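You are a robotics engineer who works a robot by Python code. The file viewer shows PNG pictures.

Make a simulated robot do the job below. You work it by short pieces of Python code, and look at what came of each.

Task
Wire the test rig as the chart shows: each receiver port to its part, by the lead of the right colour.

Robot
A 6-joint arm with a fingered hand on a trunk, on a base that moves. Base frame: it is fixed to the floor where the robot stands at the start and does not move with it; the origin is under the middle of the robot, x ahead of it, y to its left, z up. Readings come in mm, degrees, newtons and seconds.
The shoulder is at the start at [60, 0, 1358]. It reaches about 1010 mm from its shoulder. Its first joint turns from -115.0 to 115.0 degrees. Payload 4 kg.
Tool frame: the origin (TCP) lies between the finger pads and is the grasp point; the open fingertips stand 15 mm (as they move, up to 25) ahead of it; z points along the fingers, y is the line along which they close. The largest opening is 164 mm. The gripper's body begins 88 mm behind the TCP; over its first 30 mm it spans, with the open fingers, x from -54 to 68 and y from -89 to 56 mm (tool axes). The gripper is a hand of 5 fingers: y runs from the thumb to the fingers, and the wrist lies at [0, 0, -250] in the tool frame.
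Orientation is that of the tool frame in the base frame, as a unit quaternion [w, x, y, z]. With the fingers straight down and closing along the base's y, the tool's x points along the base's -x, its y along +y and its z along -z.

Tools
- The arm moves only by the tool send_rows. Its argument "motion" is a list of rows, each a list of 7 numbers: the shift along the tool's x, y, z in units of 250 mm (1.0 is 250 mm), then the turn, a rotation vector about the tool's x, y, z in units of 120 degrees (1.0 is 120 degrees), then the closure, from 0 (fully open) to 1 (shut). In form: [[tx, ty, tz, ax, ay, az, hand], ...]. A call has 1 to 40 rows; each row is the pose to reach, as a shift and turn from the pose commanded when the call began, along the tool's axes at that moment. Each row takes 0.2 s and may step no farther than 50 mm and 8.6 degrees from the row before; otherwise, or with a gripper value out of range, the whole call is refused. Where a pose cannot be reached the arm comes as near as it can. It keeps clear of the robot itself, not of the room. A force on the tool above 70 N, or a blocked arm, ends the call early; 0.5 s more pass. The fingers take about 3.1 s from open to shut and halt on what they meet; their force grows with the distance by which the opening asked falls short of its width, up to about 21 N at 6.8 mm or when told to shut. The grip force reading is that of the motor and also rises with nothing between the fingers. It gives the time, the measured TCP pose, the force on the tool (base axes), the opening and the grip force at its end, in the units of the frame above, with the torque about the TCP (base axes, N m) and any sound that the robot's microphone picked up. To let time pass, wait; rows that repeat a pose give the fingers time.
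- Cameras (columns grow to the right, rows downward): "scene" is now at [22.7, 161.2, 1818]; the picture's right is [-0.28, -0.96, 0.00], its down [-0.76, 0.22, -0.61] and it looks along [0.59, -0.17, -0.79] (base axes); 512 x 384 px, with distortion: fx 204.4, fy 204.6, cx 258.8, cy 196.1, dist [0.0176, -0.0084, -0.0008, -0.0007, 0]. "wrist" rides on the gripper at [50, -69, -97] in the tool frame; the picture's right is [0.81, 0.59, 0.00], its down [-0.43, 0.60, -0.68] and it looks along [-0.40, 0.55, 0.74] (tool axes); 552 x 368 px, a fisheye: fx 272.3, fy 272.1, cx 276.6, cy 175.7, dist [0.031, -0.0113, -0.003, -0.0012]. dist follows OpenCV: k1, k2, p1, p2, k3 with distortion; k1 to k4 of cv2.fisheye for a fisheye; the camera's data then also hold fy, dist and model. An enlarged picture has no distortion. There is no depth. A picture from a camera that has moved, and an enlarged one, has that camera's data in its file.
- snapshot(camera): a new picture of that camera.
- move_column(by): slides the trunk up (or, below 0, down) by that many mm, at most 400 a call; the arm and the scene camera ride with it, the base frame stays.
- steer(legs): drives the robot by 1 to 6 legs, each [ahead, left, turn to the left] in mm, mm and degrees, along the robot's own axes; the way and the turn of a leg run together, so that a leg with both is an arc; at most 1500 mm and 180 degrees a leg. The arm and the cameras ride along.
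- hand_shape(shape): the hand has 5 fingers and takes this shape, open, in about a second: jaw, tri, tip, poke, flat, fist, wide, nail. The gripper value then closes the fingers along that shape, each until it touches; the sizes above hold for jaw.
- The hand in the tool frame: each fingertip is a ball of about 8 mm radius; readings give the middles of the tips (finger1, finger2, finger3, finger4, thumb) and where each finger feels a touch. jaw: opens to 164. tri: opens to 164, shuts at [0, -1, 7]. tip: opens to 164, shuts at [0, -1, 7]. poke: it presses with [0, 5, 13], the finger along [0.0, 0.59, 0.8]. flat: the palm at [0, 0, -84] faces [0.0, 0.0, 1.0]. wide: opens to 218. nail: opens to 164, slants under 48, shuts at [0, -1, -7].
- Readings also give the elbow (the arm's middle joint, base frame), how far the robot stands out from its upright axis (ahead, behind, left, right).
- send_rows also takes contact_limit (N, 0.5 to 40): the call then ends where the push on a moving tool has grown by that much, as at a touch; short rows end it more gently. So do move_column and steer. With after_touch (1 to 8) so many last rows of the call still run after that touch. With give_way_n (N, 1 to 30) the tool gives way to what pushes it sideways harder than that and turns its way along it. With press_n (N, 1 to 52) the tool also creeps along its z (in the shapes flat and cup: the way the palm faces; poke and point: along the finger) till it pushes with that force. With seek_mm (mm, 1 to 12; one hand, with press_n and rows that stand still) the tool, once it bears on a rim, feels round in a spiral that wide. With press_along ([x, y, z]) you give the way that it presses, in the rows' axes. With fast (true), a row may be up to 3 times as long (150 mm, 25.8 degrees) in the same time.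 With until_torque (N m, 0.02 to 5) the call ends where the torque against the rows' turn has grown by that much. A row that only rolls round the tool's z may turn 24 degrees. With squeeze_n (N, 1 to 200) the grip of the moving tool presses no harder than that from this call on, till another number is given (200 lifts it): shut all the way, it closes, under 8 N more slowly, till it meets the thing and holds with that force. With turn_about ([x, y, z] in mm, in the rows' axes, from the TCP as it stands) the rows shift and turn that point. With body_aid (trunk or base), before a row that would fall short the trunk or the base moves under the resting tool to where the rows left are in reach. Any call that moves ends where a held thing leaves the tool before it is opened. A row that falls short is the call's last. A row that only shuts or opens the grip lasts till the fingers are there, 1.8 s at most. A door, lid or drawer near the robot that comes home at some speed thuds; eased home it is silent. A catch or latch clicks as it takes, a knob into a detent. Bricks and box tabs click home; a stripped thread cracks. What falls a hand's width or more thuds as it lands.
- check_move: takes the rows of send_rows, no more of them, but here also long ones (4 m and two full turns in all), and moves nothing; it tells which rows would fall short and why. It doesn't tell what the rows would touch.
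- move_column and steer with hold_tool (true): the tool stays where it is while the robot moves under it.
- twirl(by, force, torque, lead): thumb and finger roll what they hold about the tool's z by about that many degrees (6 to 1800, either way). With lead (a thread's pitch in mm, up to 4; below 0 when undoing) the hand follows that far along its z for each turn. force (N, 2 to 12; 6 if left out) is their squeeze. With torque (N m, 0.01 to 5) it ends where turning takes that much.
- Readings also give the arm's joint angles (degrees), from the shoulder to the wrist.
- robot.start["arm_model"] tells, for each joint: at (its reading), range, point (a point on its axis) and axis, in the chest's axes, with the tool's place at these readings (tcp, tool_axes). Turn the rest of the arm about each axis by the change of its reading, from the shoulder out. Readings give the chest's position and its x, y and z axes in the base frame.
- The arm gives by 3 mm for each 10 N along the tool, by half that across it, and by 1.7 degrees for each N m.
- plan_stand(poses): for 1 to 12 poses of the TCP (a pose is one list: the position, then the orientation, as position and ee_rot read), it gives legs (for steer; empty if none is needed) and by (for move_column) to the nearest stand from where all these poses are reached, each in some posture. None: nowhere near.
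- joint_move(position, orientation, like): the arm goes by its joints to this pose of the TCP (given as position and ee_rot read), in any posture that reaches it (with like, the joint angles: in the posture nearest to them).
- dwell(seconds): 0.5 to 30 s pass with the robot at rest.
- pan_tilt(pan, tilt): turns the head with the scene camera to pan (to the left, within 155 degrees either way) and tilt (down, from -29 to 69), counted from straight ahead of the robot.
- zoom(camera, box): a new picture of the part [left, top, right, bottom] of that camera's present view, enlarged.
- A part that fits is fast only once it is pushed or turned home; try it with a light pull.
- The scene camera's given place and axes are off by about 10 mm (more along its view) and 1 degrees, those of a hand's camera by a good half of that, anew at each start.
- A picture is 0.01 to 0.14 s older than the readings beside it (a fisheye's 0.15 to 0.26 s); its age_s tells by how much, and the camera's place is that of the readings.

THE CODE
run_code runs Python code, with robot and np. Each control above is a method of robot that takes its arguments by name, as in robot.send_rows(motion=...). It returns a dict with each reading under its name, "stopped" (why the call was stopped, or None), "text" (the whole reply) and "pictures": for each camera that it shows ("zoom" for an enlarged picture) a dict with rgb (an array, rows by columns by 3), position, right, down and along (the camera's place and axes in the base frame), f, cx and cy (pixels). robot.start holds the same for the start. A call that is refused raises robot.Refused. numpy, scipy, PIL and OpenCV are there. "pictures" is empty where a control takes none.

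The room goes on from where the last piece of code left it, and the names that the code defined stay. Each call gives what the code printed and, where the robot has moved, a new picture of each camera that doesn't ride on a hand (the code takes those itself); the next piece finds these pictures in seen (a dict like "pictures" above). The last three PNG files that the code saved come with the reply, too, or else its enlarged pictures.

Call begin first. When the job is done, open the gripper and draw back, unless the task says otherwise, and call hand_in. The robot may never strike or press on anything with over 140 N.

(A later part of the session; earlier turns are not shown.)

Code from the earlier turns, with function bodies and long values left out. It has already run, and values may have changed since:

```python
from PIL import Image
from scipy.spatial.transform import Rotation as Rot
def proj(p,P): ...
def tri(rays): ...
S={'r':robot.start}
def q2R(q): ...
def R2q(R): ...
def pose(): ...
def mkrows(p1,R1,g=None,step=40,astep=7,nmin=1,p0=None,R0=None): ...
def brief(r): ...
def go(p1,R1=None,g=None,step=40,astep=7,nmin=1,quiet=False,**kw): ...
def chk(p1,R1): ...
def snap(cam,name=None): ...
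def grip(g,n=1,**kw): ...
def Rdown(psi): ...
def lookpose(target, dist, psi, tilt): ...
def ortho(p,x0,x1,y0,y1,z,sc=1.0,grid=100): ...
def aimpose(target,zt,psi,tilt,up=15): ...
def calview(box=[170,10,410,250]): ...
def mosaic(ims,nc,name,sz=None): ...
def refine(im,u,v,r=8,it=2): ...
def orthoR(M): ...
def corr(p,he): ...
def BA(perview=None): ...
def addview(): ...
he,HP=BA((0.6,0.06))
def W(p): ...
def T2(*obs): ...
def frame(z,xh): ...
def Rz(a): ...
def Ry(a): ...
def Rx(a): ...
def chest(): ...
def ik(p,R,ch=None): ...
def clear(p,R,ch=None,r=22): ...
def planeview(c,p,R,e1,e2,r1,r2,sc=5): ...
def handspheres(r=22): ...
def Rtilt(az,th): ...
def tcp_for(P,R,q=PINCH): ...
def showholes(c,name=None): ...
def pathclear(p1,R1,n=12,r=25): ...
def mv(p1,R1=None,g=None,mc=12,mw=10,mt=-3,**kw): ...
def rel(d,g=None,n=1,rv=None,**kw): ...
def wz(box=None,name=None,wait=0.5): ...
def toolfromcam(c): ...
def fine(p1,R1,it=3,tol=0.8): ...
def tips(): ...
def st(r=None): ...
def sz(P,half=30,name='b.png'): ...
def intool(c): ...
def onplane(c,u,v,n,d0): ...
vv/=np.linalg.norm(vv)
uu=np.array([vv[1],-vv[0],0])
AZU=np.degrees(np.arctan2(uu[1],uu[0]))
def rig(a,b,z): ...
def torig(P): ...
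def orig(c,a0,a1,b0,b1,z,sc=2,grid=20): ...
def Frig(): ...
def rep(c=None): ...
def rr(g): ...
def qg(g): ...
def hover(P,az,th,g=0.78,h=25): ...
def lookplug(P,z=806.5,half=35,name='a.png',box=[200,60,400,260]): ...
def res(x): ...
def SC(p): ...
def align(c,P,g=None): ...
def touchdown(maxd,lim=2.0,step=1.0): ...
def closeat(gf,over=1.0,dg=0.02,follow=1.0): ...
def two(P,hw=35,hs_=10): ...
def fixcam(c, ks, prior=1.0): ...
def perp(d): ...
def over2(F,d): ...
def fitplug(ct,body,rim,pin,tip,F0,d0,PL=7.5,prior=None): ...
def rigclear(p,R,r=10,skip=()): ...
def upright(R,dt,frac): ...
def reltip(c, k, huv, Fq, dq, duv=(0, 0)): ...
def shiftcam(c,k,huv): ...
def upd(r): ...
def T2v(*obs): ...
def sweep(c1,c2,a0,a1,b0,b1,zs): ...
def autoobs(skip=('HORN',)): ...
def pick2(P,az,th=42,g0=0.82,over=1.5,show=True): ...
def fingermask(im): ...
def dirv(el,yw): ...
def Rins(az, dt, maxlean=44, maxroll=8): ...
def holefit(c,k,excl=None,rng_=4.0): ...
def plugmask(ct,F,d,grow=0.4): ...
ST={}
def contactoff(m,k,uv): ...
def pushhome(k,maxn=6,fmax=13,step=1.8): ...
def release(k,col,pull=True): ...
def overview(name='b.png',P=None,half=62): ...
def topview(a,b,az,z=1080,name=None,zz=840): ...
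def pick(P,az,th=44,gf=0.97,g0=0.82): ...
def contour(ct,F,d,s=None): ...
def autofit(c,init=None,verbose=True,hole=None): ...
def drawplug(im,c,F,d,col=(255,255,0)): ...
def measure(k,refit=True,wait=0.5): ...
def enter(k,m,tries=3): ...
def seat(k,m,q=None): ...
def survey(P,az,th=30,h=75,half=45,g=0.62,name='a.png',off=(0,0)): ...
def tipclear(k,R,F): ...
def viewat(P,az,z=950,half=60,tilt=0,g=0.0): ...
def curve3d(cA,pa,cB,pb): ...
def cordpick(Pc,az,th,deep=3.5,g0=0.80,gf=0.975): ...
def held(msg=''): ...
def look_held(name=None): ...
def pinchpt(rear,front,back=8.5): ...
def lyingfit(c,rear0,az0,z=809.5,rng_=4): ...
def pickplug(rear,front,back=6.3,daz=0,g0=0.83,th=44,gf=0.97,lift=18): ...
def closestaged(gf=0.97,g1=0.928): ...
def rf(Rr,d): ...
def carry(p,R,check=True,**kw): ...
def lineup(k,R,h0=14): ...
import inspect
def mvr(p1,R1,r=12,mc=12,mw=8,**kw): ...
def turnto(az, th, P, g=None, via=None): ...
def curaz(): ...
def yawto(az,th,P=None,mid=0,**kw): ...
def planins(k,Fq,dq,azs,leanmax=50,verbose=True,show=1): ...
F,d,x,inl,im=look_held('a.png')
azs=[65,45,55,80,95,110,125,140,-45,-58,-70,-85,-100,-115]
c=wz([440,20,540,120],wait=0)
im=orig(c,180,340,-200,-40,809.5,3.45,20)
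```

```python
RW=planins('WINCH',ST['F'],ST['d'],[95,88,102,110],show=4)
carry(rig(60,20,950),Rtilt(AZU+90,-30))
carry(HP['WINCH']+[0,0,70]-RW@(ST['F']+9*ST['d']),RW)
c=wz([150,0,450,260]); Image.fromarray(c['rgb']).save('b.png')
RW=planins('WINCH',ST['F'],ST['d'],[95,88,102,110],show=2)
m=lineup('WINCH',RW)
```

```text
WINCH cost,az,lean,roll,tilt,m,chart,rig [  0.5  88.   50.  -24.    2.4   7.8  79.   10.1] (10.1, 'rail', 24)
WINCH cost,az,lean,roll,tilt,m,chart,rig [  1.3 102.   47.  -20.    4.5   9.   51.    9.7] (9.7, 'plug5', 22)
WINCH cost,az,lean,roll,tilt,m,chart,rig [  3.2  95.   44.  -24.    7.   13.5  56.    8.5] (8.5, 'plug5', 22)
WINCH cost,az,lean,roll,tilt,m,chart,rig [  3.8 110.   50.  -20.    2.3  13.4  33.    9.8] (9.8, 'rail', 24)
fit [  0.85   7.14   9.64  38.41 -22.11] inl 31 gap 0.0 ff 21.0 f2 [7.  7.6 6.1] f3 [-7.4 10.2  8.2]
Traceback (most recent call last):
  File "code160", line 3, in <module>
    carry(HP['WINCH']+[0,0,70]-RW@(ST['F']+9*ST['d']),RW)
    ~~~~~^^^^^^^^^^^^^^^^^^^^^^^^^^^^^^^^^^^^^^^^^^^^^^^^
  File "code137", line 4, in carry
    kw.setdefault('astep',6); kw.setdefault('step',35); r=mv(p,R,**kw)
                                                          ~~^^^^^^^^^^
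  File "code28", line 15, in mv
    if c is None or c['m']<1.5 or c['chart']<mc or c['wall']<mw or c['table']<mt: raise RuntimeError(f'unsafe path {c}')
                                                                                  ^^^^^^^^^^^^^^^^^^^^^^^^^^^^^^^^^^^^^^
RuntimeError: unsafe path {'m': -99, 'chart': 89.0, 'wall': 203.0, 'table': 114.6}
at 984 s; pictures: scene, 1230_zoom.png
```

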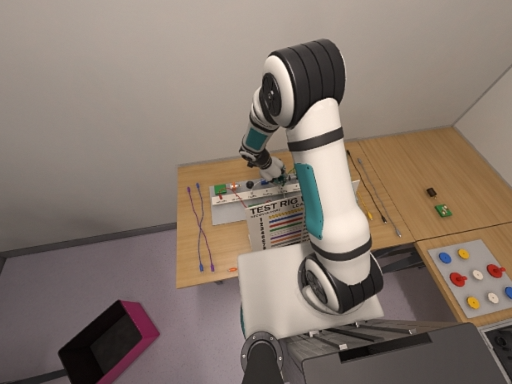

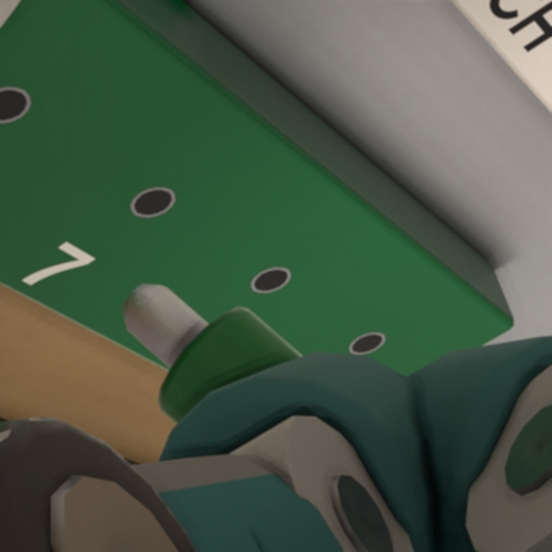

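```python
def planins(k,Fq,dq,azs,leanmax=50,verbose=True,show=1):
    out=[]; el=np.degrees(np.arctan2(dq[2],-dq[1]))
    for az in azs:
        d=np.array([np.cos(np.radians(AZU+az)),np.sin(np.radians(AZU+az)),0])
        l1=min(leanmax,90-el); best=None
        for lean in np.arange(l1-12,l1+0.1,3):
            for ro in range(-24,25,4):
                R=Rot.from_rotvec(d*np.radians(ro)).as_matrix()@Rtilt(AZU+az,-lean); tl=np.degrees(np.arccos(-(R@dq)[2]))
                if tl>22: continue
                p=HP[k]-R@Fq; c_=clear(p,R,r=10); c2=clear(p+[0,0,70],R,r=10)
                if c_ is None or c2 is None: continue
                if abs(c_['q'][5])>90 and np.sign(c_['q'][5])!=np.sign(180-az%360): continue
                if abs(c_['q'][5]-c2['q'][5])>100: continue
                m=min(c_['m'],c2['m']); rc=rigclear(p,R,12)[0]
                cost=max(0,tl-3)*0.8+max(0,8-m)*2+max(0,40-c_['chart'])*0.5+max(0,8-rc[0])*1.0+max(0,25-c_['wall'])+abs((az-azs[0]+180)%360-180)*0.02
                o=(cost,az,round(lean,1),ro,round(tl,1),m,c_['chart'],rc[0],(rc,c_['q']),R)
                if best is None or cost<best[0]: best=o
        if best: out.append(best)
    out.sort(key=lambda o:o[0])
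    if verbose:
        for o in out[:show]: print(k,'cost,az,lean,roll,tilt,m,chart,rig',np.round(o[:-2],1),o[-2])
    return out[0][-1]
print(clear(*pose()))
RW=planins('WINCH',ST['F'],ST['d'],[95,80,88,102,110,118,125,135,150,-100,-115,-130],show=12)
```

```text
{'q': array([-15.,  37., 116., -43.,  44., 140.]), 'm': 31.3, 'chart': 127.0, 'wall': 222.0, 'table': 126.5}
WINCH cost,az,lean,roll,tilt,m,chart,rig [   3.  -115.    50.   -24.     2.4    9.6   61.     9.6] ((9.6, 'rail', 24), array([  35.,   68.,   86.,   49.,   69., -126.]))
WINCH cost,az,lean,roll,tilt,m,chart,rig [   6.1 -130.    44.   -24.     7.2   20.6   42.    10.8] ((10.8, 'rail', 24), array([  35.,   62.,   97.,   58.,   58., -124.]))
WINCH cost,az,lean,roll,tilt,m,chart,rig [   6.9 -100.    47.   -16.     7.5    8.6   86.     9.6] ((9.6, 'rail', 24), array([  31.,   67.,   83.,   40.,   70., -134.]))
WINCH cost,az,lean,roll,tilt,m,chart,rig [ 12.7  88.   47.   -4.   18.7   9.2 126.    8. ] ((8.0, 'rail', 24), array([-11.,  60., 103., -67.,  52., 163.]))
WINCH cost,az,lean,roll,tilt,m,chart,rig [ 12.8  80.   47.   -4.   18.7  11.6 142.    8. ] ((8.0, 'rail', 24), array([-10.,  61.,  97., -59.,  56., 160.]))
WINCH cost,az,lean,roll,tilt,m,chart,rig [ 13.6  95.   44.   -4.   19.5   7.8 111.    8.6] ((8.6, 'rail', 24), array([-10.,  57., 108., -75.,  46., 164.]))
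WINCH cost,az,lean,roll,tilt,m,chart,rig [ 18.2 102.   41.   -4.   20.8   6.1  97.    9.2] ((9.2, 'rail', 24), array([ -8.,  54., 113., -84.,  41., 166.]))
WINCH cost,az,lean,roll,tilt,m,chart,rig [ 27.6 110.   41.   -4.   20.8   1.5  78.    9.2] ((9.2, 'rail', 24), array([ -8.,  53., 117., -95.,  39., 170.]))
WINCH cost,az,lean,roll,tilt,m,chart,rig [ 37.5 118.   41.   -4.   20.8  -3.4  60.    9.2] ((9.2, 'rail', 24), array([  -7.,   52.,  121., -108.,   38.,  175.]))
WINCH cost,az,lean,roll,tilt,m,chart,rig [ 45.7 125.   41.   -4.   20.8  -7.4  45.    9.2] ((9.2, 'rail', 24), array([  -5.,   51.,  124., -120.,   38.,  179.]))
at 984 s; pictures: none, as the robot has not moved
```

```python
C_,h=chest(); print(C_,h)
def Rins(az,lean,ro):
    d=np.array([np.cos(np.radians(AZU+az)),np.sin(np.radians(AZU+az)),0]); return Rot.from_rotvec(d*np.radians(ro)).as_matrix()@Rtilt(AZU+az,-lean)
for az,ro in ((80,-20),(90,-20),(70,-20)):
  R=Rins(az,48,ro); p=HP['WINCH']-R@ST['F']
  for da,db,dz in ((0,0,0),(-100,0,0),(-160,0,0),(-100,0,60),(-160,0,80),(0,0,-80),(0,150,0),(0,-150,0),(-100,-150,0)):
    print(az,ro,(da,db,dz),clear(p,R,ch=(C_+uu*da+vv*db+[0,0,dz],h),r=10))
```

```text
[ 209.2   26.8 1252. ] 12.2
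80 -20 (0, 0, 0) {'q': array([ -13.,   60.,  106.,  -74.,   54., -172.]), 'm': 0.3, 'chart': 108.0, 'wall': 182.0, 'table': 37.1}
80 -20 (-100, 0, 0) {'q': array([-10.,  67.,  86., -67.,  57., 173.]), 'm': -1.0, 'chart': 74.0, 'wall': 182.0, 'table': 37.1}
80 -20 (-160, 0, 0) {'q': array([-10.,  73.,  70., -63.,  60., 163.]), 'm': 8.7, 'chart': 48.0, 'wall': 182.0, 'table': 37.1}
80 -20 (-100, 0, 60) {'q': array([-10.,  76.,  79., -69.,  57., 175.]), 'm': -3.1, 'chart': 79.0, 'wall': 182.0, 'table': 37.1}
80 -20 (-160, 0, 80) {'q': array([-10.,  86.,  59., -64.,  60., 164.]), 'm': 7.6, 'chart': 51.0, 'wall': 182.0, 'table': 37.1}
80 -20 (0, 0, -80) {'q': array([ -13.,   48.,  112.,  -70.,   55., -178.]), 'm': -6.3, 'chart': 93.0, 'wall': 182.0, 'table': 37.1}
80 -20 (0, 150, 0) {'q': array([   6.,   60.,  107.,  -93.,   49., -171.]), 'm': 0.8, 'chart': 110.0, 'wall': 182.0, 'table': 37.1}
80 -20 (0, -150, 0) {'q': array([ -29.,   63.,   96.,  -56.,   61., -176.]), 'm': -4.5, 'chart': 94.0, 'wall': 182.0, 'table': 37.1}
80 -20 (-100, -150, 0) {'q': array([-25.,  72.,  75., -54.,  67., 171.]), 'm': 1.4, 'chart': 59.0, 'wall': 182.0, 'table': 37.1}
90 -20 (0, 0, 0) {'q': array([ -13.,   58.,  112.,  -87.,   51., -166.]), 'm': 5.7, 'chart': 82.0, 'wall': 204.0, 'table': 37.1}
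90 -20 (-100, 0, 0) {'q': array([-10.,  64.,  93., -79.,  52., 177.]), 'm': -5.2, 'chart': 55.0, 'wall': 204.0, 'table': 37.1}
90 -20 (-160, 0, 0) {'q': array([ -9.,  69.,  80., -74.,  53., 167.]), 'm': 5.1, 'chart': 34.0, 'wall': 204.0, 'table': 37.1}
90 -20 (-100, 0, 60) {'q': array([ -10.,   73.,   87.,  -81.,   51., -180.]), 'm': -7.9, 'chart': 61.0, 'wall': 204.0, 'table': 37.1}
90 -20 (-160, 0, 80) {'q': array([ -9.,  81.,  70., -75.,  53., 169.]), 'm': 2.9, 'chart': 39.0, 'wall': 204.0, 'table': 37.1}
90 -20 (0, 0, -80) {'q': array([ -13.,   46.,  119.,  -82.,   51., -174.]), 'm': -2.2, 'chart': 70.0, 'wall': 204.0, 'table': 37.1}
90 -20 (0, 150, 0) {'q': array([   8.,   58.,  113., -108.,   48., -165.]), 'm': 7.1, 'chart': 83.0, 'wall': 204.0, 'table': 37.1}
90 -20 (0, -150, 0) {'q': array([ -30.,   61.,  102.,  -66.,   56., -174.]), 'm': -1.5, 'chart': 71.0, 'wall': 204.0, 'table': 37.1}
90 -20 (-100, -150, 0) {'q': array([-25.,  68.,  83., -63.,  60., 173.]), 'm': -0.7, 'chart': 43.0, 'wall': 204.0, 'table': 37.1}
70 -20 (0, 0, 0) {'q': array([ -12.,   62.,   99.,  -63.,   58., -176.]), 'm': -3.6, 'chart': 129.0, 'wall': 161.0, 'table': 37.1}
70 -20 (-100, 0, 0) {'q': array([-10.,  71.,  77., -58.,  64., 170.]), 'm': 1.8, 'chart': 88.0, 'wall': 161.0, 'table': 37.1}
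70 -20 (-160, 0, 0) {'q': array([ -9.,  78.,  59., -55.,  69., 161.]), 'm': 11.1, 'chart': 54.0, 'wall': 161.0, 'table': 37.1}
70 -20 (-100, 0, 60) {'q': array([-10.,  79.,  70., -59.,  63., 172.]), 'm': 0.4, 'chart': 93.0, 'wall': 161.0, 'table': 37.1}
70 -20 (-160, 0, 80) {'q': array([ -9.,  92.,  45., -55.,  69., 161.]), 'm': 11.5, 'chart': 52.0, 'wall': 161.0, 'table': 37.1}
70 -20 (0, 0, -80) {'q': array([-12.,  51., 105., -60.,  60., 179.]), 'm': -7.0, 'chart': 115.0, 'wall': 161.0, 'table': 37.1}
70 -20 (0, 150, 0) {'q': array([   6.,   62.,  100.,  -79.,   52., -177.]), 'm': -4.8, 'chart': 132.0, 'wall': 161.0, 'table': 37.1}
70 -20 (0, -150, 0) {'q': array([ -27.,   66.,   89.,  -48.,   66., -178.]), 'm': -6.0, 'chart': 115.0, 'wall': 161.0, 'table': 37.1}
70 -20 (-100, -150, 0) {'q': array([-23.,  76.,  65., -47.,  74., 170.]), 'm': 2.3, 'chart': 70.0, 'wall': 161.0, 'table': 37.1}
at 984 s; pictures: none, as the robot has not moved
```

```python
P=rig(100,-40,960)
for az,th in ((130,-22),(170,-22),(210,-22),(240,-28)):
    R=Rtilt(AZU+az,th); print(az,pathclear(P,R,r=12)); carry(P,R)
RW=planins('WINCH',ST['F'],ST['d'],[-115,-100,-108,-122],show=2)
overview(P=rig(150,-60,850),half=62)
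c=W(snap('wrist')); Image.fromarray(c['rgb']).save('a.png')
```

```text
130 {'m': 24.1, 'chart': 126.0, 'wall': 212.0, 'table': 131.4}
fit [ -0.25   8.    11.31  37.44 -22.06] inl 34 gap 0.0 ff 21.0 f2 [7.  7.6 6.1] f3 [-7.4 10.2  8.2]
170 {'m': 19.1, 'chart': 100.0, 'wall': 211.0, 'table': 139.4}
fit [ -0.07   7.56  10.85  38.48 -24.7 ] inl 33 gap 0.0 ff 20.9 f2 [7.  7.6 6.1] f3 [-7.4 10.2  8.2]
210 {'m': 19.1, 'chart': 82.0, 'wall': 217.0, 'table': 141.0}
fit [ -0.02   7.5   10.73  38.57 -24.72] inl 33 gap 0.0 ff 21.3 f2 [7.  7.6 6.1] f3 [-7.4 10.2  8.2]
240 {'m': 18.8, 'chart': 81.0, 'wall': 215.0, 'table': 140.2}
fit [ -0.02   7.51  10.81  38.69 -24.83] inl 32 gap 0.0 ff 20.9 f2 [7.  7.6 6.1] f3 [-7.4 10.2  8.2]
WINCH cost,az,lean,roll,tilt,m,chart,rig [   0.  -115.    50.   -24.     1.5    9.8   60.    10.4] ((10.4, 'rail', 24), array([  35.,   68.,   87.,   49.,   69., -126.]))
WINCH cost,az,lean,roll,tilt,m,chart,rig [   0.1 -122.    50.   -24.     1.5   13.8   45.    10.4] ((10.4, 'rail', 24), array([  36.,   66.,   92.,   55.,   65., -127.]))
at 994 s; pictures: scene, b.png, a.png
```

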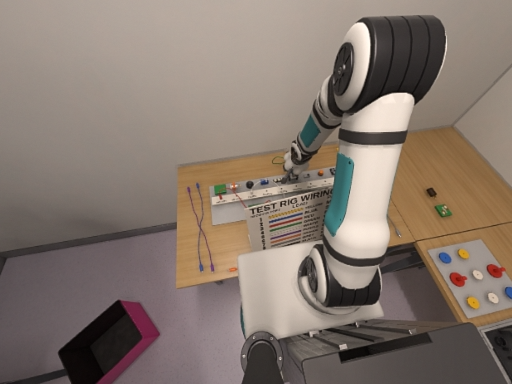

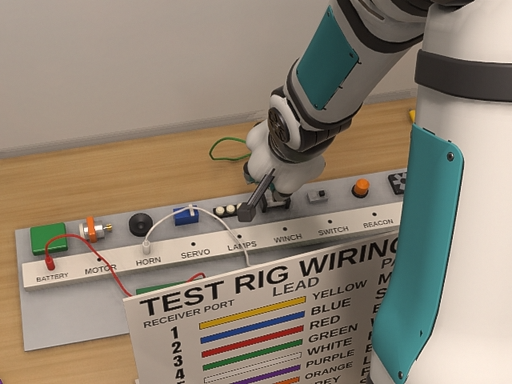

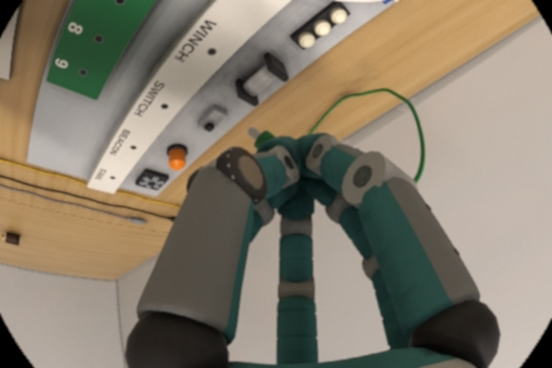

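```python
carry(HP['WINCH']+[0,0,60]-RW@(ST['F']+9*ST['d']),RW)
m=lineup('WINCH',RW)
```

```text
fit [ -0.06   7.58  10.89  38.41 -24.78] inl 33 gap 0.0 ff 21.0 f2 [7.  7.6 6.1] f3 [-7.4 10.2  8.2]
tip [ 5.52 19.36 98.05] neck [ 24.62  34.01 128.74] face_z 105.1 x [  0.13   7.43  10.51  38.77 -24.99] inl 31 hole 0 sh 0.0 F [-0.04 -0.61 -0.4 ]
 gap 0.0 ff 21.1 f2 [7.  7.6 6.1] f3 [-7.4 10.2  8.2]
Traceback (most recent call last):
  File "code164", line 2, in <module>
    m=lineup('WINCH',RW)
  File "code137", line 14, in lineup
    Image.fromarray(m['im']).save('a.png'); raise RuntimeError('doubtful fit')
                                            ^^^^^^^^^^^^^^^^^^^^^^^^^^^^^^^^^^
RuntimeError: doubtful fit
at 996 s; pictures: scene, a.png
```

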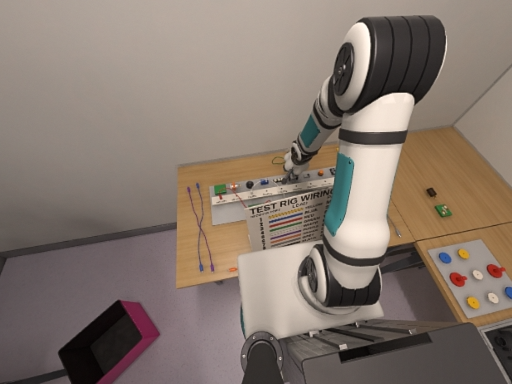

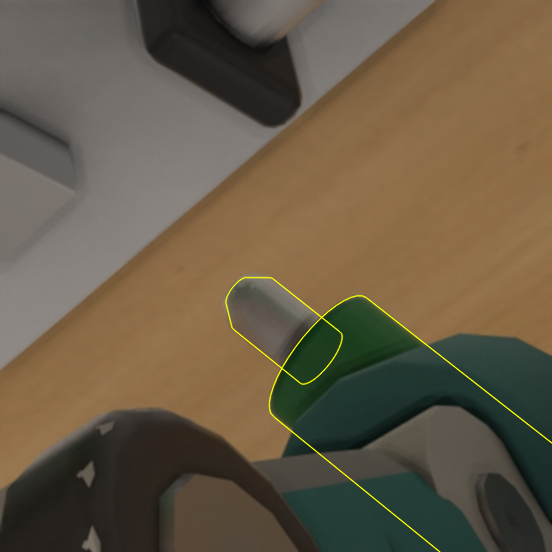

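```python
print(S['r']['text'][:1500]); print(clear(*pose()))
```

```text
t: 995.7
position: [758.0, 76.6, 960.6]
ee_rot: [0.136, 0.659, 0.727, 0.137]
wrist_force: [0.1, -0.6, -0.4]
mean force: [-0.37, 0.01, -0.17]
torque: [-0.01, 0.02, 0.03]
finger_gap: 0.0
finger_force: 21.1
shape: jaw
fingertips: [[7.1, -2.2, 7.6], [7.0, 7.6, 6.1], [-7.4, 10.2, 8.2], [-5.5, 0.4, 5.9], [-0.1, -7.0, 7.0]]
joint angles: [7.2, 27.7, 0.0, 128.5, -22.1, 1.5, 21.3]
elbow: [464.0, 54.1, 1548.5]
trunk travel left (down, up): [-781.0, 209.0]
robot x, y, heading: [205.1, 25.6, 12.2]
stands out: [584.0, 311.0, 308.0, 308.0]
chest position: [209.2, 24.4, 1252.7]
chest axes: [[0.9775, 0.2107, -0.0013], [-0.2107, 0.9775, -0.0006], [0.0012, 0.0009, 1.0]]
head pan, tilt: [-10.1, 60.0]
{'q': array([  7.,  28., 128., -28.,   2.,  27.]), 'm': 18.8, 'chart': 99.0, 'wall': 217.0, 'table': 137.8}
at 996 s; pictures: none, as the robot has not moved
```

```python
_mv0=mv
def mv(p1,R1=None,g=None,**kw):
    if R1 is None: R1=pose()[1]
    r=_mv0(p1,R1,g,**kw); p,R=pose(); e=np.linalg.norm(p-p1); ea=np.degrees(Rot.from_matrix(R.T@R1).magnitude())
    if not r['stopped'] and (e>18 or ea>5): print(r['text'][:600]); raise RuntimeError(f'fell short {e:.0f} mm {ea:.0f} deg')
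    return r
print(curaz())
P=rig(100,-40,960)
for az,th in ((178,0),(215,0),(245,0),(245,-25)):
    R=Rtilt(AZU+az,th); print(az,pathclear(P,R,r=12)); carry(P,R); print(S['r']['joint angles'])
RW=planins('WINCH',ST['F'],ST['d'],[-115,-100,-108,-122],show=2)
carry(HP['WINCH']+[0,0,60]-RW@(ST['F']+9*ST['d']),RW)
m=lineup('WINCH',RW)
```

```text
172.603119036057
178 {'m': 18.8, 'chart': 99.0, 'wall': 201.0, 'table': 141.6}
fit [ -0.18   8.14  12.55  36.02 -27.37] inl 20 gap 0.0 ff 20.7 f2 [7.  7.6 6.1] f3 [-6.  10.1  8.4]
[7.3, 34.6, 0.0, 110.9, 0.3, 34.4, -6.1]
215 {'m': 36.2, 'chart': 100.0, 'wall': 192.0, 'table': 144.9}
fit [  0.25   6.86   9.14  36.68 -26.11] inl 22 gap 0.0 ff 20.9 f2 [7.  7.6 6.1] f3 [-6.  10.1  8.4]
[7.4, 34.3, 0.0, 111.4, -0.2, 34.1, -42.9]
245 {'m': 36.0, 'chart': 99.0, 'wall': 193.0, 'table': 145.0}
fit [ -0.35   8.19  13.38  36.85 -28.98] inl 31 gap 0.0 ff 20.6 f2 [7.  7.6 6.1] f3 [-6.  10.1  8.4]
[7.4, 34.6, 0.0, 110.9, 0.1, 34.7, -73.3]
245 {'m': 32.8, 'chart': 101.0, 'wall': 198.0, 'table': 140.6}
fit [ -0.2    7.76  11.57  34.59 -27.65] inl 34 gap 0.0 ff 21.0 f2 [7.  7.6 6.1] f3 [-6.  10.1  8.4]
[19.8, 35.3, 0.0, 114.7, 45.3, 36.9, -124.1]
WINCH cost,az,lean,roll,tilt,m,chart,rig [   2.5 -115.    50.   -24.     6.1   10.1   59.    10.6] ((10.6, 'rail', 24), array([  35.,   67.,   88.,   50.,   69., -126.]))
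WINCH cost,az,lean,roll,tilt,m,chart,rig [   2.6 -122.    50.   -24.     6.1   14.    44.    10.6] ((10.6, 'rail', 24), array([  36.,   65.,   93.,   55.,   65., -128.]))
fit [  0.05   7.63  12.09  34.39 -29.79] inl 28 gap 0.0 ff 20.7 f2 [7.  7.6 6.1] f3 [-6.  10.1  8.4]
tip [-3.78  0.07 14.35] neck [-6.42  4.19 53.05] face_z 23.3 x [  1.32   6.26   9.41  35.43 -30.01] inl 32 hole 83 sh 1.4 F [-0.34 -0.13  0.1 ]
 gap 0.0 ff 21.0 f2 [7.  7.6 6.1] f3 [-6.  10.1  8.4]
tip [-1.97 -4.36  6.64] neck [-4.21 -0.23 45.35] face_z 15.6 x [  1.12   6.31   9.16  35.15 -29.48] inl 31 hole 77 sh 1.7 F [-0.28 -0.35  0.1 ]
at 1012 s; pictures: scene, a.png
```

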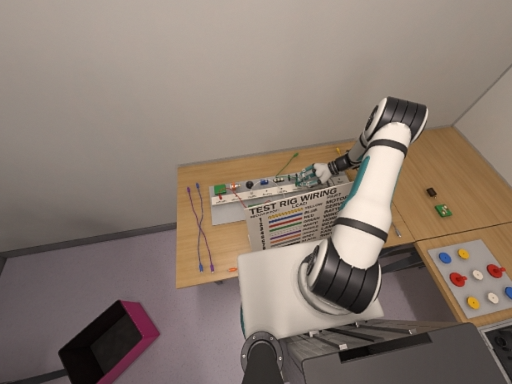

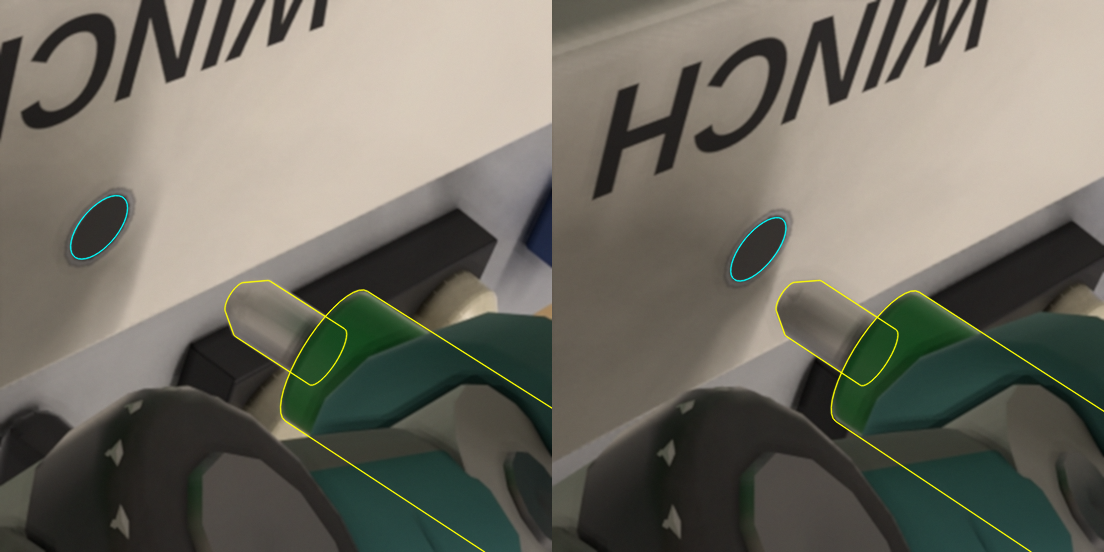

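```python
m=enter('WINCH',m)
```

```text
tip [-1.37 -1.77  3.47] neck [-3.37  2.64 42.17] face_z 12.4 x [  0.47   6.99  10.36  34.48 -29.2 ] inl 32 hole 58 sh 1.6 F [-0.89  0.61 -1.  ]
tip [ 0.54 -5.13  3.63] neck [-4.68  0.58 41.85] face_z 12.4 x [  1.15   5.42   7.29  34.63 -34.51] inl 24 hole 69 sh 1.7 F [-1.06 -0.58 -0.1 ]
contact tip [ 3.03 -2.51  2.4 ] bias 3.0
tip [-4.57 -6.69  5.93] neck [-9.65 -0.7  44.13] face_z 14.7 x [  1.1    5.64   7.39  33.93 -34.39] inl 26 hole 61 sh 2.0 F [-0.51  0.01 -1.1 ]
tip [-27.33   1.61   2.93] neck [-7.01  1.6  36.21] face_z 10.6 x [-1.65  7.27  9.17 27.25  4.89] inl 15 hole 69 sh 0.8 F [ 0.28 -0.58  0.1 ]
no contact tip [-22.73   2.48  -0.38] bias 8.829856171626535
tip [-5.95 -4.99  5.98] neck [14.3  -4.93 39.31] face_z 13.7 x [-0.22  7.56  9.28 27.26  4.81] inl 15 hole 84 sh 1.4 F [0.43 0.11 0.7 ]
tip [-4.79 -4.82  1.25] neck [14.69 -5.35 35.03] face_z 9.0 x [-0.01  9.56 10.37 28.62  3.78] inl 16 hole 18 sh 1.7 F [-0.12 -0.08  0.9 ]
no contact tip [-0.5   1.81 -2.07] bias 8.829856171626535
at 1028 s; pictures: scene, a.png
```

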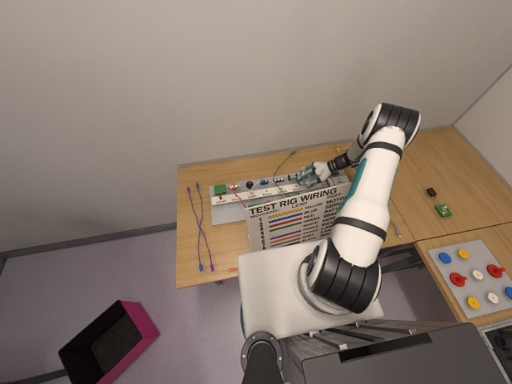

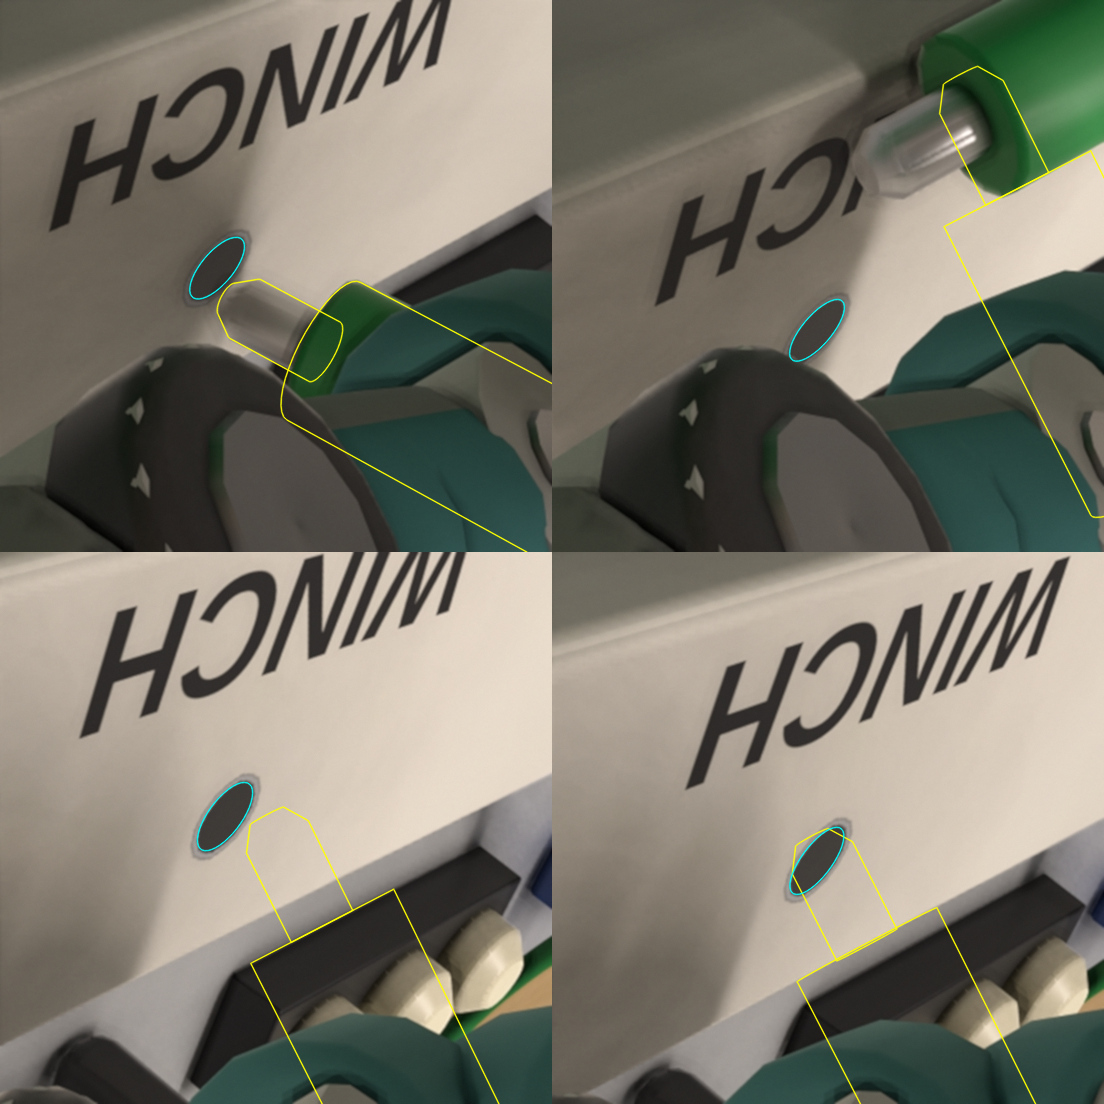

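```python
rel([0,0,25],n=3); grip(0.87,2); rel([0,0,60],n=3); print(Frig())
mv(rig(110,-90,990),Rtilt(AZU-100,-15))
c=topview(150,-60,-90,z=1080)
im=orig(c,-60,360,-300,200,815,2.2,20); Image.fromarray(im).save('a.png'); Image.fromarray(c['rgb']).save('b.png')
```

```text
[-0.22 -0.98 -0.2 ]
at 1038 s; pictures: scene, a.png, b.png
```

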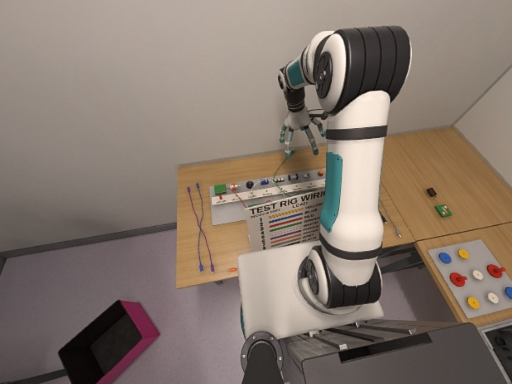

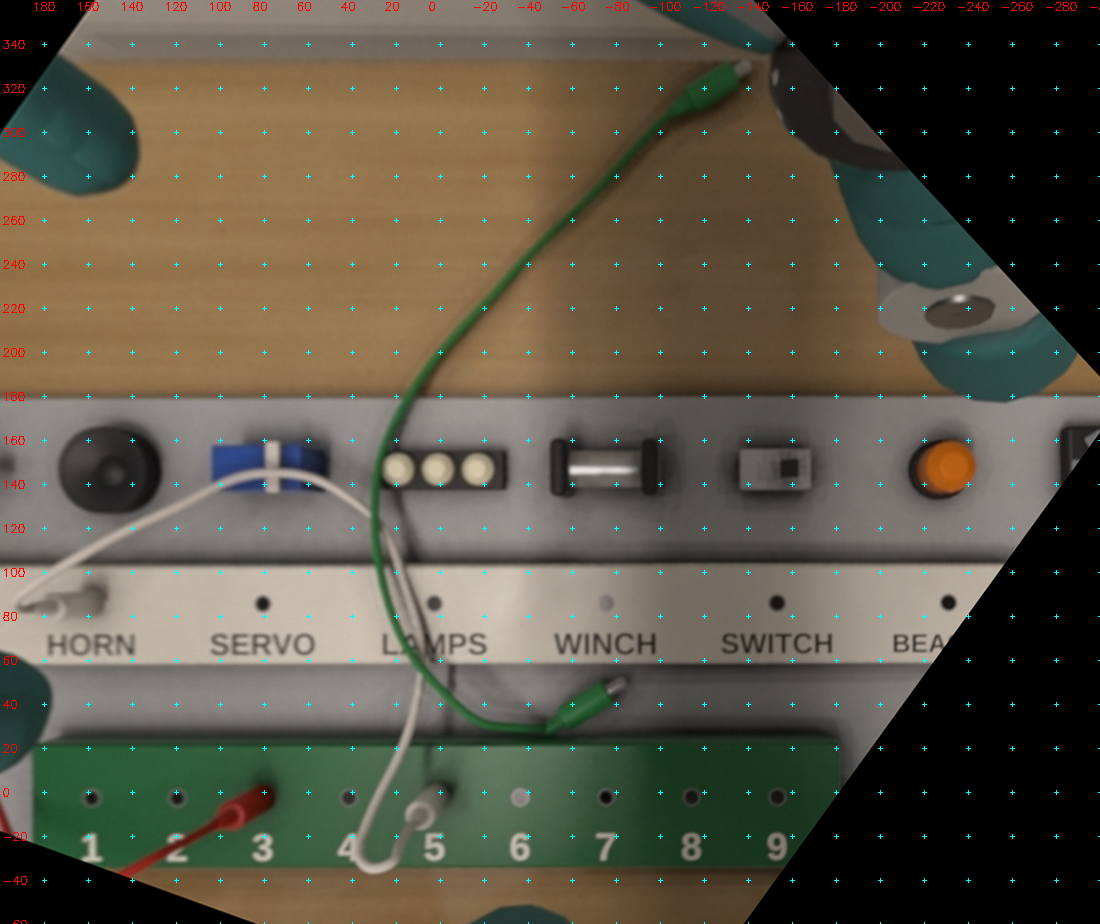

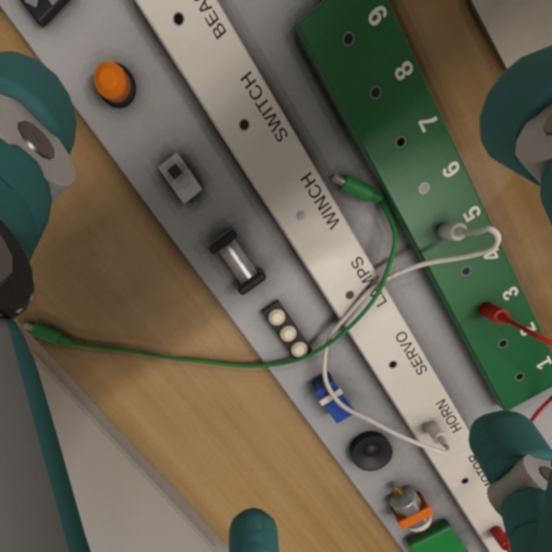

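```python
cA=wz([250,30,400,180],wait=0)
cB0=topview(110,60,-120,z=1050)
u,v=proj(W(snap('wrist')),rig(70,-10,840)).round().astype(int).tolist(); print(u,v)
cB=wz([u-75,max(0,v-75),u+75,max(0,v-75)+150])
mosaic([cA['rgb'],cB['rgb']],2,'a.png')
```

```text
248 64
at 1041 s; pictures: scene, a.png
```

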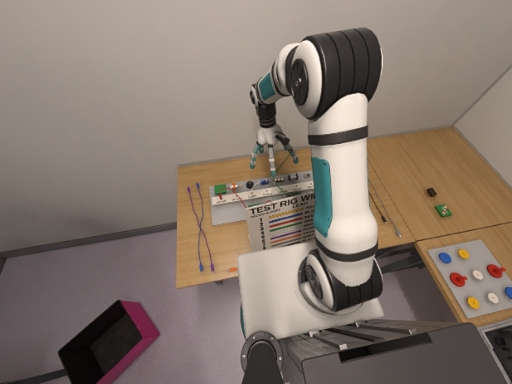

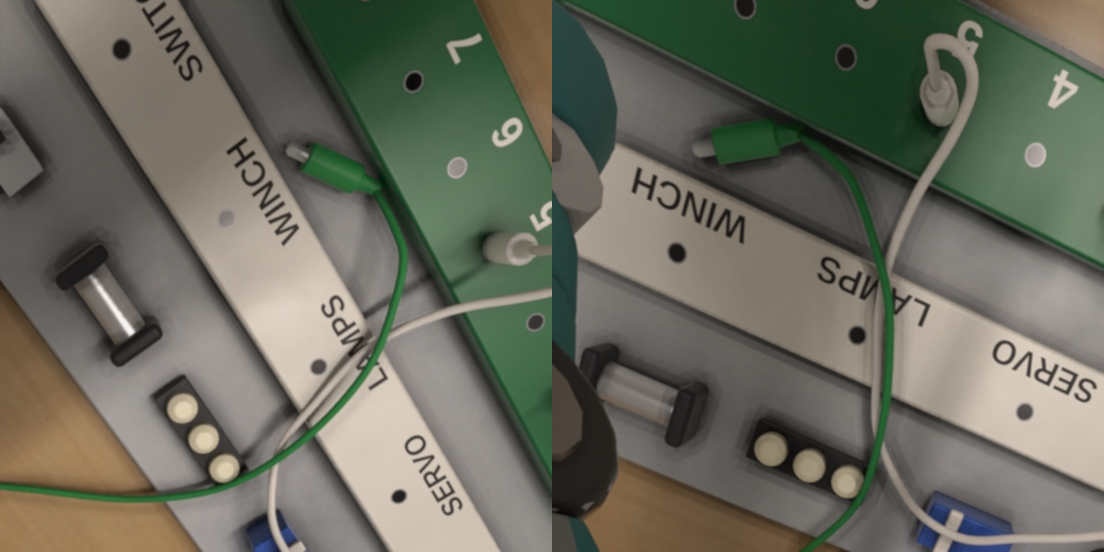

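```python
gA=[(380,190),(398,230),(403,260),(396,305),(378,352),(350,395),(312,433),(270,464),(220,487),(160,498),(80,496),(10,488)]
gB=[(x-552,y) for x,y in [(802,138),(830,157),(850,180),(868,220),(881,265),(889,310),(889,360),(886,410),(876,460),(862,500),(835,528),(805,550)]]
print(curve3d(cA,gA,cB,gB).round(1))
wA=[(545,296),(480,304),(430,318),(390,336),(350,367),(310,412),(280,450),(272,490),(280,530)]
wB=[(x-552,y) for x,y in [(970,70),(968,110),(950,145),(920,185),(897,235),(885,290),(877,350),(877,410),(888,455),(910,500),(940,528),(990,538),(1090,540)]]
print(curve3d(cA,wA,cB,wB).round(1))
print(T2v((cA,290,150),(cB,695-552,149)),T2v((cA,362,180),(cB,778-552,135)))
```

```text
[[ 29.3 -46.2 815.3   1.8]
 [ 33.2 -33.1 834.6   0. ]
 [ 37.2 -21.5 835.    0.1]
 [ 48.7  -8.2 838.7   0.1]
 [ 64.3   4.  840.8   0.1]
 [ 82.7  13.6 840.2   0.1]
 [104.5  21.2 834.7   0.1]
 [127.4  26.  826.6   0.1]
 [153.8  27.9 811.7   0.1]
 [181.5  16.8 808.5   0.1]
 [225.3  12.2 733.2   6.7]
 [282.4  10.3 612.8  17.1]]
[[  7.9  11.  871.4   0.1]
 [ 24.    6.3 853.1   0. ]
 [ 40.5   3.1 843.3   0. ]
 [ 56.    3.3 834.1   0.1]
 [ 75.6   6.9 828.9   0. ]
 [100.1  14.6 828.4   0. ]
 [120.4  24.7 822.    0.1]
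 [133.4  37.4 827.3   0.1]
 [139.8  50.1 841.8   0.1]]
(array([ 50.74, -82.17, 815.66]), array([0.2, 0.2])) (array([ 32.88, -54.49, 815.89]), array([0.9, 0.9]))
at 1041 s; pictures: none, as the robot has not moved
```

```python
Pc=rig(39,-19,836)
for az in (-131,-120,-110,49,60):
  for th in (15,25,35):
    R=Rtilt(AZU+az,th); p=tcp_for(Pc-[0,0,3],R,qg(0.83)); print(az,th,clear(p,R),rigclear(p,R,22))
```

```text
-131 15 {'q': array([  1.,  49., 112., -23.,  31., -29.]), 'm': 35.2, 'chart': 88.0, 'wall': 235.0, 'table': 24.5} [(-0.1, 'plug5', 1), (1.3, 'recv', 6), (3.0, 'rail', 12)]
-131 25 {'q': array([ -3.,  53., 106., -27.,  42., -23.]), 'm': 38.5, 'chart': 98.0, 'wall': 207.0, 'table': 24.4} [(-1.5, 'plug5', 1), (1.2, 'recv', 6), (3.0, 'rail', 12)]
-131 35 {'q': array([ -6.,  58.,  98., -29.,  54., -20.]), 'm': 26.6, 'chart': 101.0, 'wall': 181.0, 'table': 24.4} [(0.0, 'plug5', 1), (1.1, 'recv', 6), (3.0, 'rail', 12)]
-120 15 {'q': array([  0.,  49., 113., -28.,  28., -34.]), 'm': 33.7, 'chart': 89.0, 'wall': 243.0, 'table': 24.5} [(0.3, 'recv', 6), (1.9, 'rail', 12), (6.7, 'plug5', 1)]
-120 25 {'q': array([ -4.,  52., 108., -34.,  39., -26.]), 'm': 38.8, 'chart': 99.0, 'wall': 221.0, 'table': 24.4} [(0.2, 'recv', 6), (1.9, 'rail', 12), (3.5, 'plug5', 1)]
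-120 35 {'q': array([ -8.,  57., 102., -36.,  50., -22.]), 'm': 30.5, 'chart': 101.0, 'wall': 201.0, 'table': 24.4} [(0.1, 'recv', 6), (1.4, 'plug5', 1), (1.9, 'rail', 12)]
-110 15 {'q': array([ -0.,  48., 115., -34.,  26., -39.]), 'm': 32.3, 'chart': 93.0, 'wall': 251.0, 'table': 24.5} [(-0.3, 'recv', 6), (1.3, 'rail', 12), (11.0, 'plug5', 7)]
-110 25 {'q': array([ -5.,  51., 111., -40.,  36., -28.]), 'm': 36.2, 'chart': 100.0, 'wall': 236.0, 'table': 24.4} [(-0.4, 'recv', 6), (1.3, 'rail', 12), (8.9, 'plug5', 1)]
-110 35 {'q': array([-10.,  55., 106., -43.,  47., -23.]), 'm': 34.2, 'chart': 102.0, 'wall': 222.0, 'table': 24.4} [(-0.5, 'recv', 6), (1.2, 'rail', 12), (5.2, 'plug5', 1)]
49 15 {'q': array([ 12.,  46., 122.,  70.,  14.,  50.]), 'm': 25.1, 'chart': 57.0, 'wall': 219.0, 'table': 24.5} [(0.8, 'recv', 12), (3.6, 'rail', 6), (5.6, 'plug5', 13)]
49 25 {'q': array([ 17.,  47., 124.,  93.,  23.,  21.]), 'm': 22.9, 'chart': 27.0, 'wall': 234.0, 'table': 24.4} [(0.7, 'recv', 12), (3.5, 'rail', 6), (6.4, 'plug5', 13)]
49 35 {'q': array([ 23.,  50., 125., 100.,  34.,   9.]), 'm': 22.2, 'chart': -1.0, 'wall': 250.0, 'table': 24.4} [(0.7, 'recv', 12), (3.4, 'rail', 6), (7.4, 'plug5', 13)]
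60 15 {'q': array([ 12.,  46., 120.,  59.,  17.,  50.]), 'm': 26.6, 'chart': 64.0, 'wall': 222.0, 'table': 24.5} [(-0.1, 'recv', 12), (2.4, 'rail', 6), (9.4, 'plug5', 13)]
60 25 {'q': array([ 18.,  48., 121.,  78.,  25.,  26.]), 'm': 25.7, 'chart': 39.0, 'wall': 233.0, 'table': 24.4} [(-0.1, 'recv', 12), (2.3, 'rail', 6), (6.8, 'plug5', 19)]
60 35 {'q': array([ 24.,  51., 121.,  83.,  35.,  15.]), 'm': 26.3, 'chart': 16.0, 'wall': 245.0, 'table': 24.4} [(-0.2, 'recv', 12), (2.2, 'rail', 6), (5.0, 'plug5', 19)]
at 1041 s; pictures: none, as the robot has not moved
```

```python
grip(0.8,10)
cordpick(rig(39,-19,836.5),-120,30,deep=2.5,g0=0.83)
```

```text
{'q': array([ -6.,  54., 106., -35.,  45., -24.]), 'm': 35.9, 'chart': 101.0, 'wall': 211.0, 'table': 27.9} [(0.1, 'recv', 6), (0.8, 'rail', 12), (2.8, 'plug5', 1)]
[[ 30.19 -12.78 833.32]
 [ 50.57 -26.08 833.35]]
at 1054 s; pictures: scene, a.png
```

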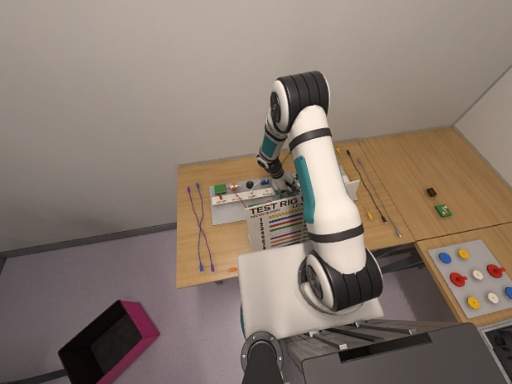

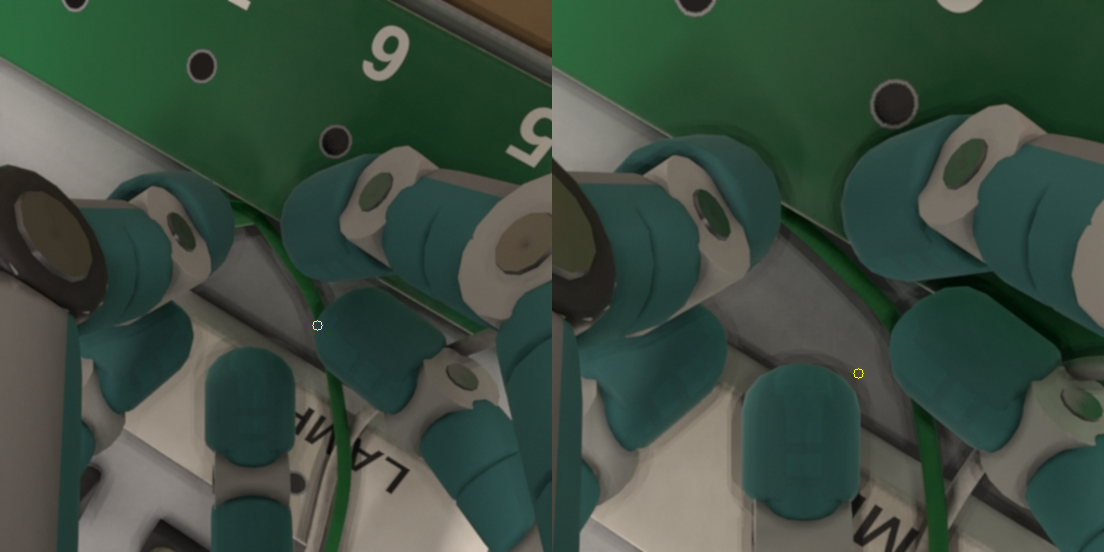

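```python
c0=wz([200,60,400,260],wait=0)
rel([0,0,25],n=3); grip(0.62,3)
c1=wz([200,60,400,260]); rel(uu*-25+vv*-10+[0,0,15],n=3); c2=wz([200,60,400,260])
mosaic([c0['rgb'],c1['rgb'],c2['rgb']],3,'a.png')
```

```text
at 1060 s; pictures: scene, a.png
```

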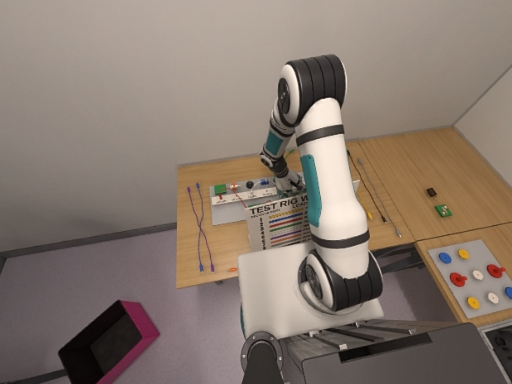

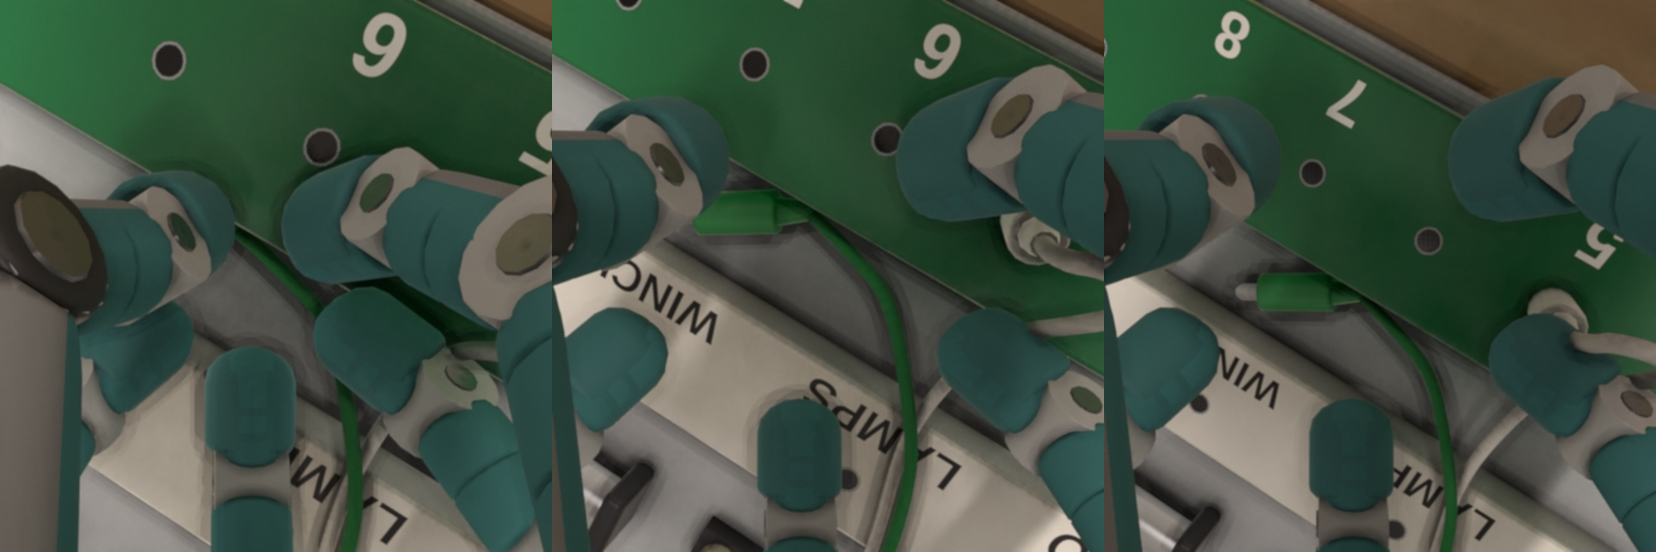

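```python
p1=[(x-552,y) for x,y in [(810,217),(840,243),(868,273),(885,300),(898,345),(906,390),(910,430),(909,470),(902,515),(892,550)]]
p2=[(x-1104,y) for x,y in [(1360,300),(1390,325),(1413,350),(1428,378),(1440,415),(1448,460),(1451,505),(1449,550)]]
p0=[(240,238),(280,272),(315,308),(335,350),(346,400),(352,440),(354,490),(348,550)]
print(curve3d(c1,p1[:-1],c2,p2).round(1)); print(curve3d(c1,p1,cA,gA).round(1)); print(curve3d(c0,p0,c2,p2).round(1))
print(T2v((c1,810-552,217),(c2,1360-1104,300),(cA,380,190),(cB,802-552,138)))
```

```text
[[ 29.6 -46.4 815.9   0.1]
 [ 32.5 -36.2 812.3   0.1]
 [ 35.5 -25.1 813.    0. ]
 [ 37.7 -17.5 819.7   0. ]
 [ 49.3  -7.5 812.    0. ]
 [ 59.    1.3 813.7   0. ]
 [ 67.2   8.  817.7   0. ]
 [ 89.1  18.8 796.4   0. ]
 [188.8  59.9 654.3   0. ]]
[[ 28.7 -45.9 819.7   0.1]
 [ 30.  -35.5 821.7   0.1]
 [ 32.6 -25.  823.9   0. ]
 [ 36.1 -17.5 825.4   0.1]
 [ 43.9  -8.6 828.1   0.1]
 [ 52.4  -1.  830.3   0.1]
 [ 60.8   5.5 831.8   0.1]
 [ 71.3  11.7 831.1   0.1]
 [263.4  90.3 528.6   0. ]
 [ 96.4  21.3 829.4   0. ]]
[[ 25.1 -42.3 829.8   0. ]
 [ 25.  -30.5 836.7   0. ]
 [ 16.8 -20.9 871.6   0. ]
 [  9.2 -17.3 904.6   0. ]
 [  9.7 -14.6 913.4   0. ]
 [  5.8 -14.7 928.1   0. ]
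 [  8.7 -12.7 928.7   0. ]
 [ 22.5  -6.6 914.3   0. ]]
(array([ 29.45, -46.42, 816.  ]), array([0.1, 0.4, 1.7, 1.9]))
at 1060 s; pictures: none, as the robot has not moved
```

```python
grip(0.86,5)
cordpick(rig(39,-15,826.3),-122,28,deep=1.5,g0=0.86); print(Frig(),S['r'].get('touch'))
```

```text
{'q': array([ -6.,  55., 105., -33.,  43., -24.]), 'm': 37.9, 'chart': 98.0, 'wall': 211.0, 'table': 16.8} [(-6.7, 'plug5', 1), (-2.9, 'rail', 12), (-2.0, 'recv', 6)]
[[ 30.6   -8.81 831.82]
 [ 48.63 -20.16 833.4 ]]
[ 0.89 -1.95  0.5 ] None
at 1068 s; pictures: scene, a.png
```

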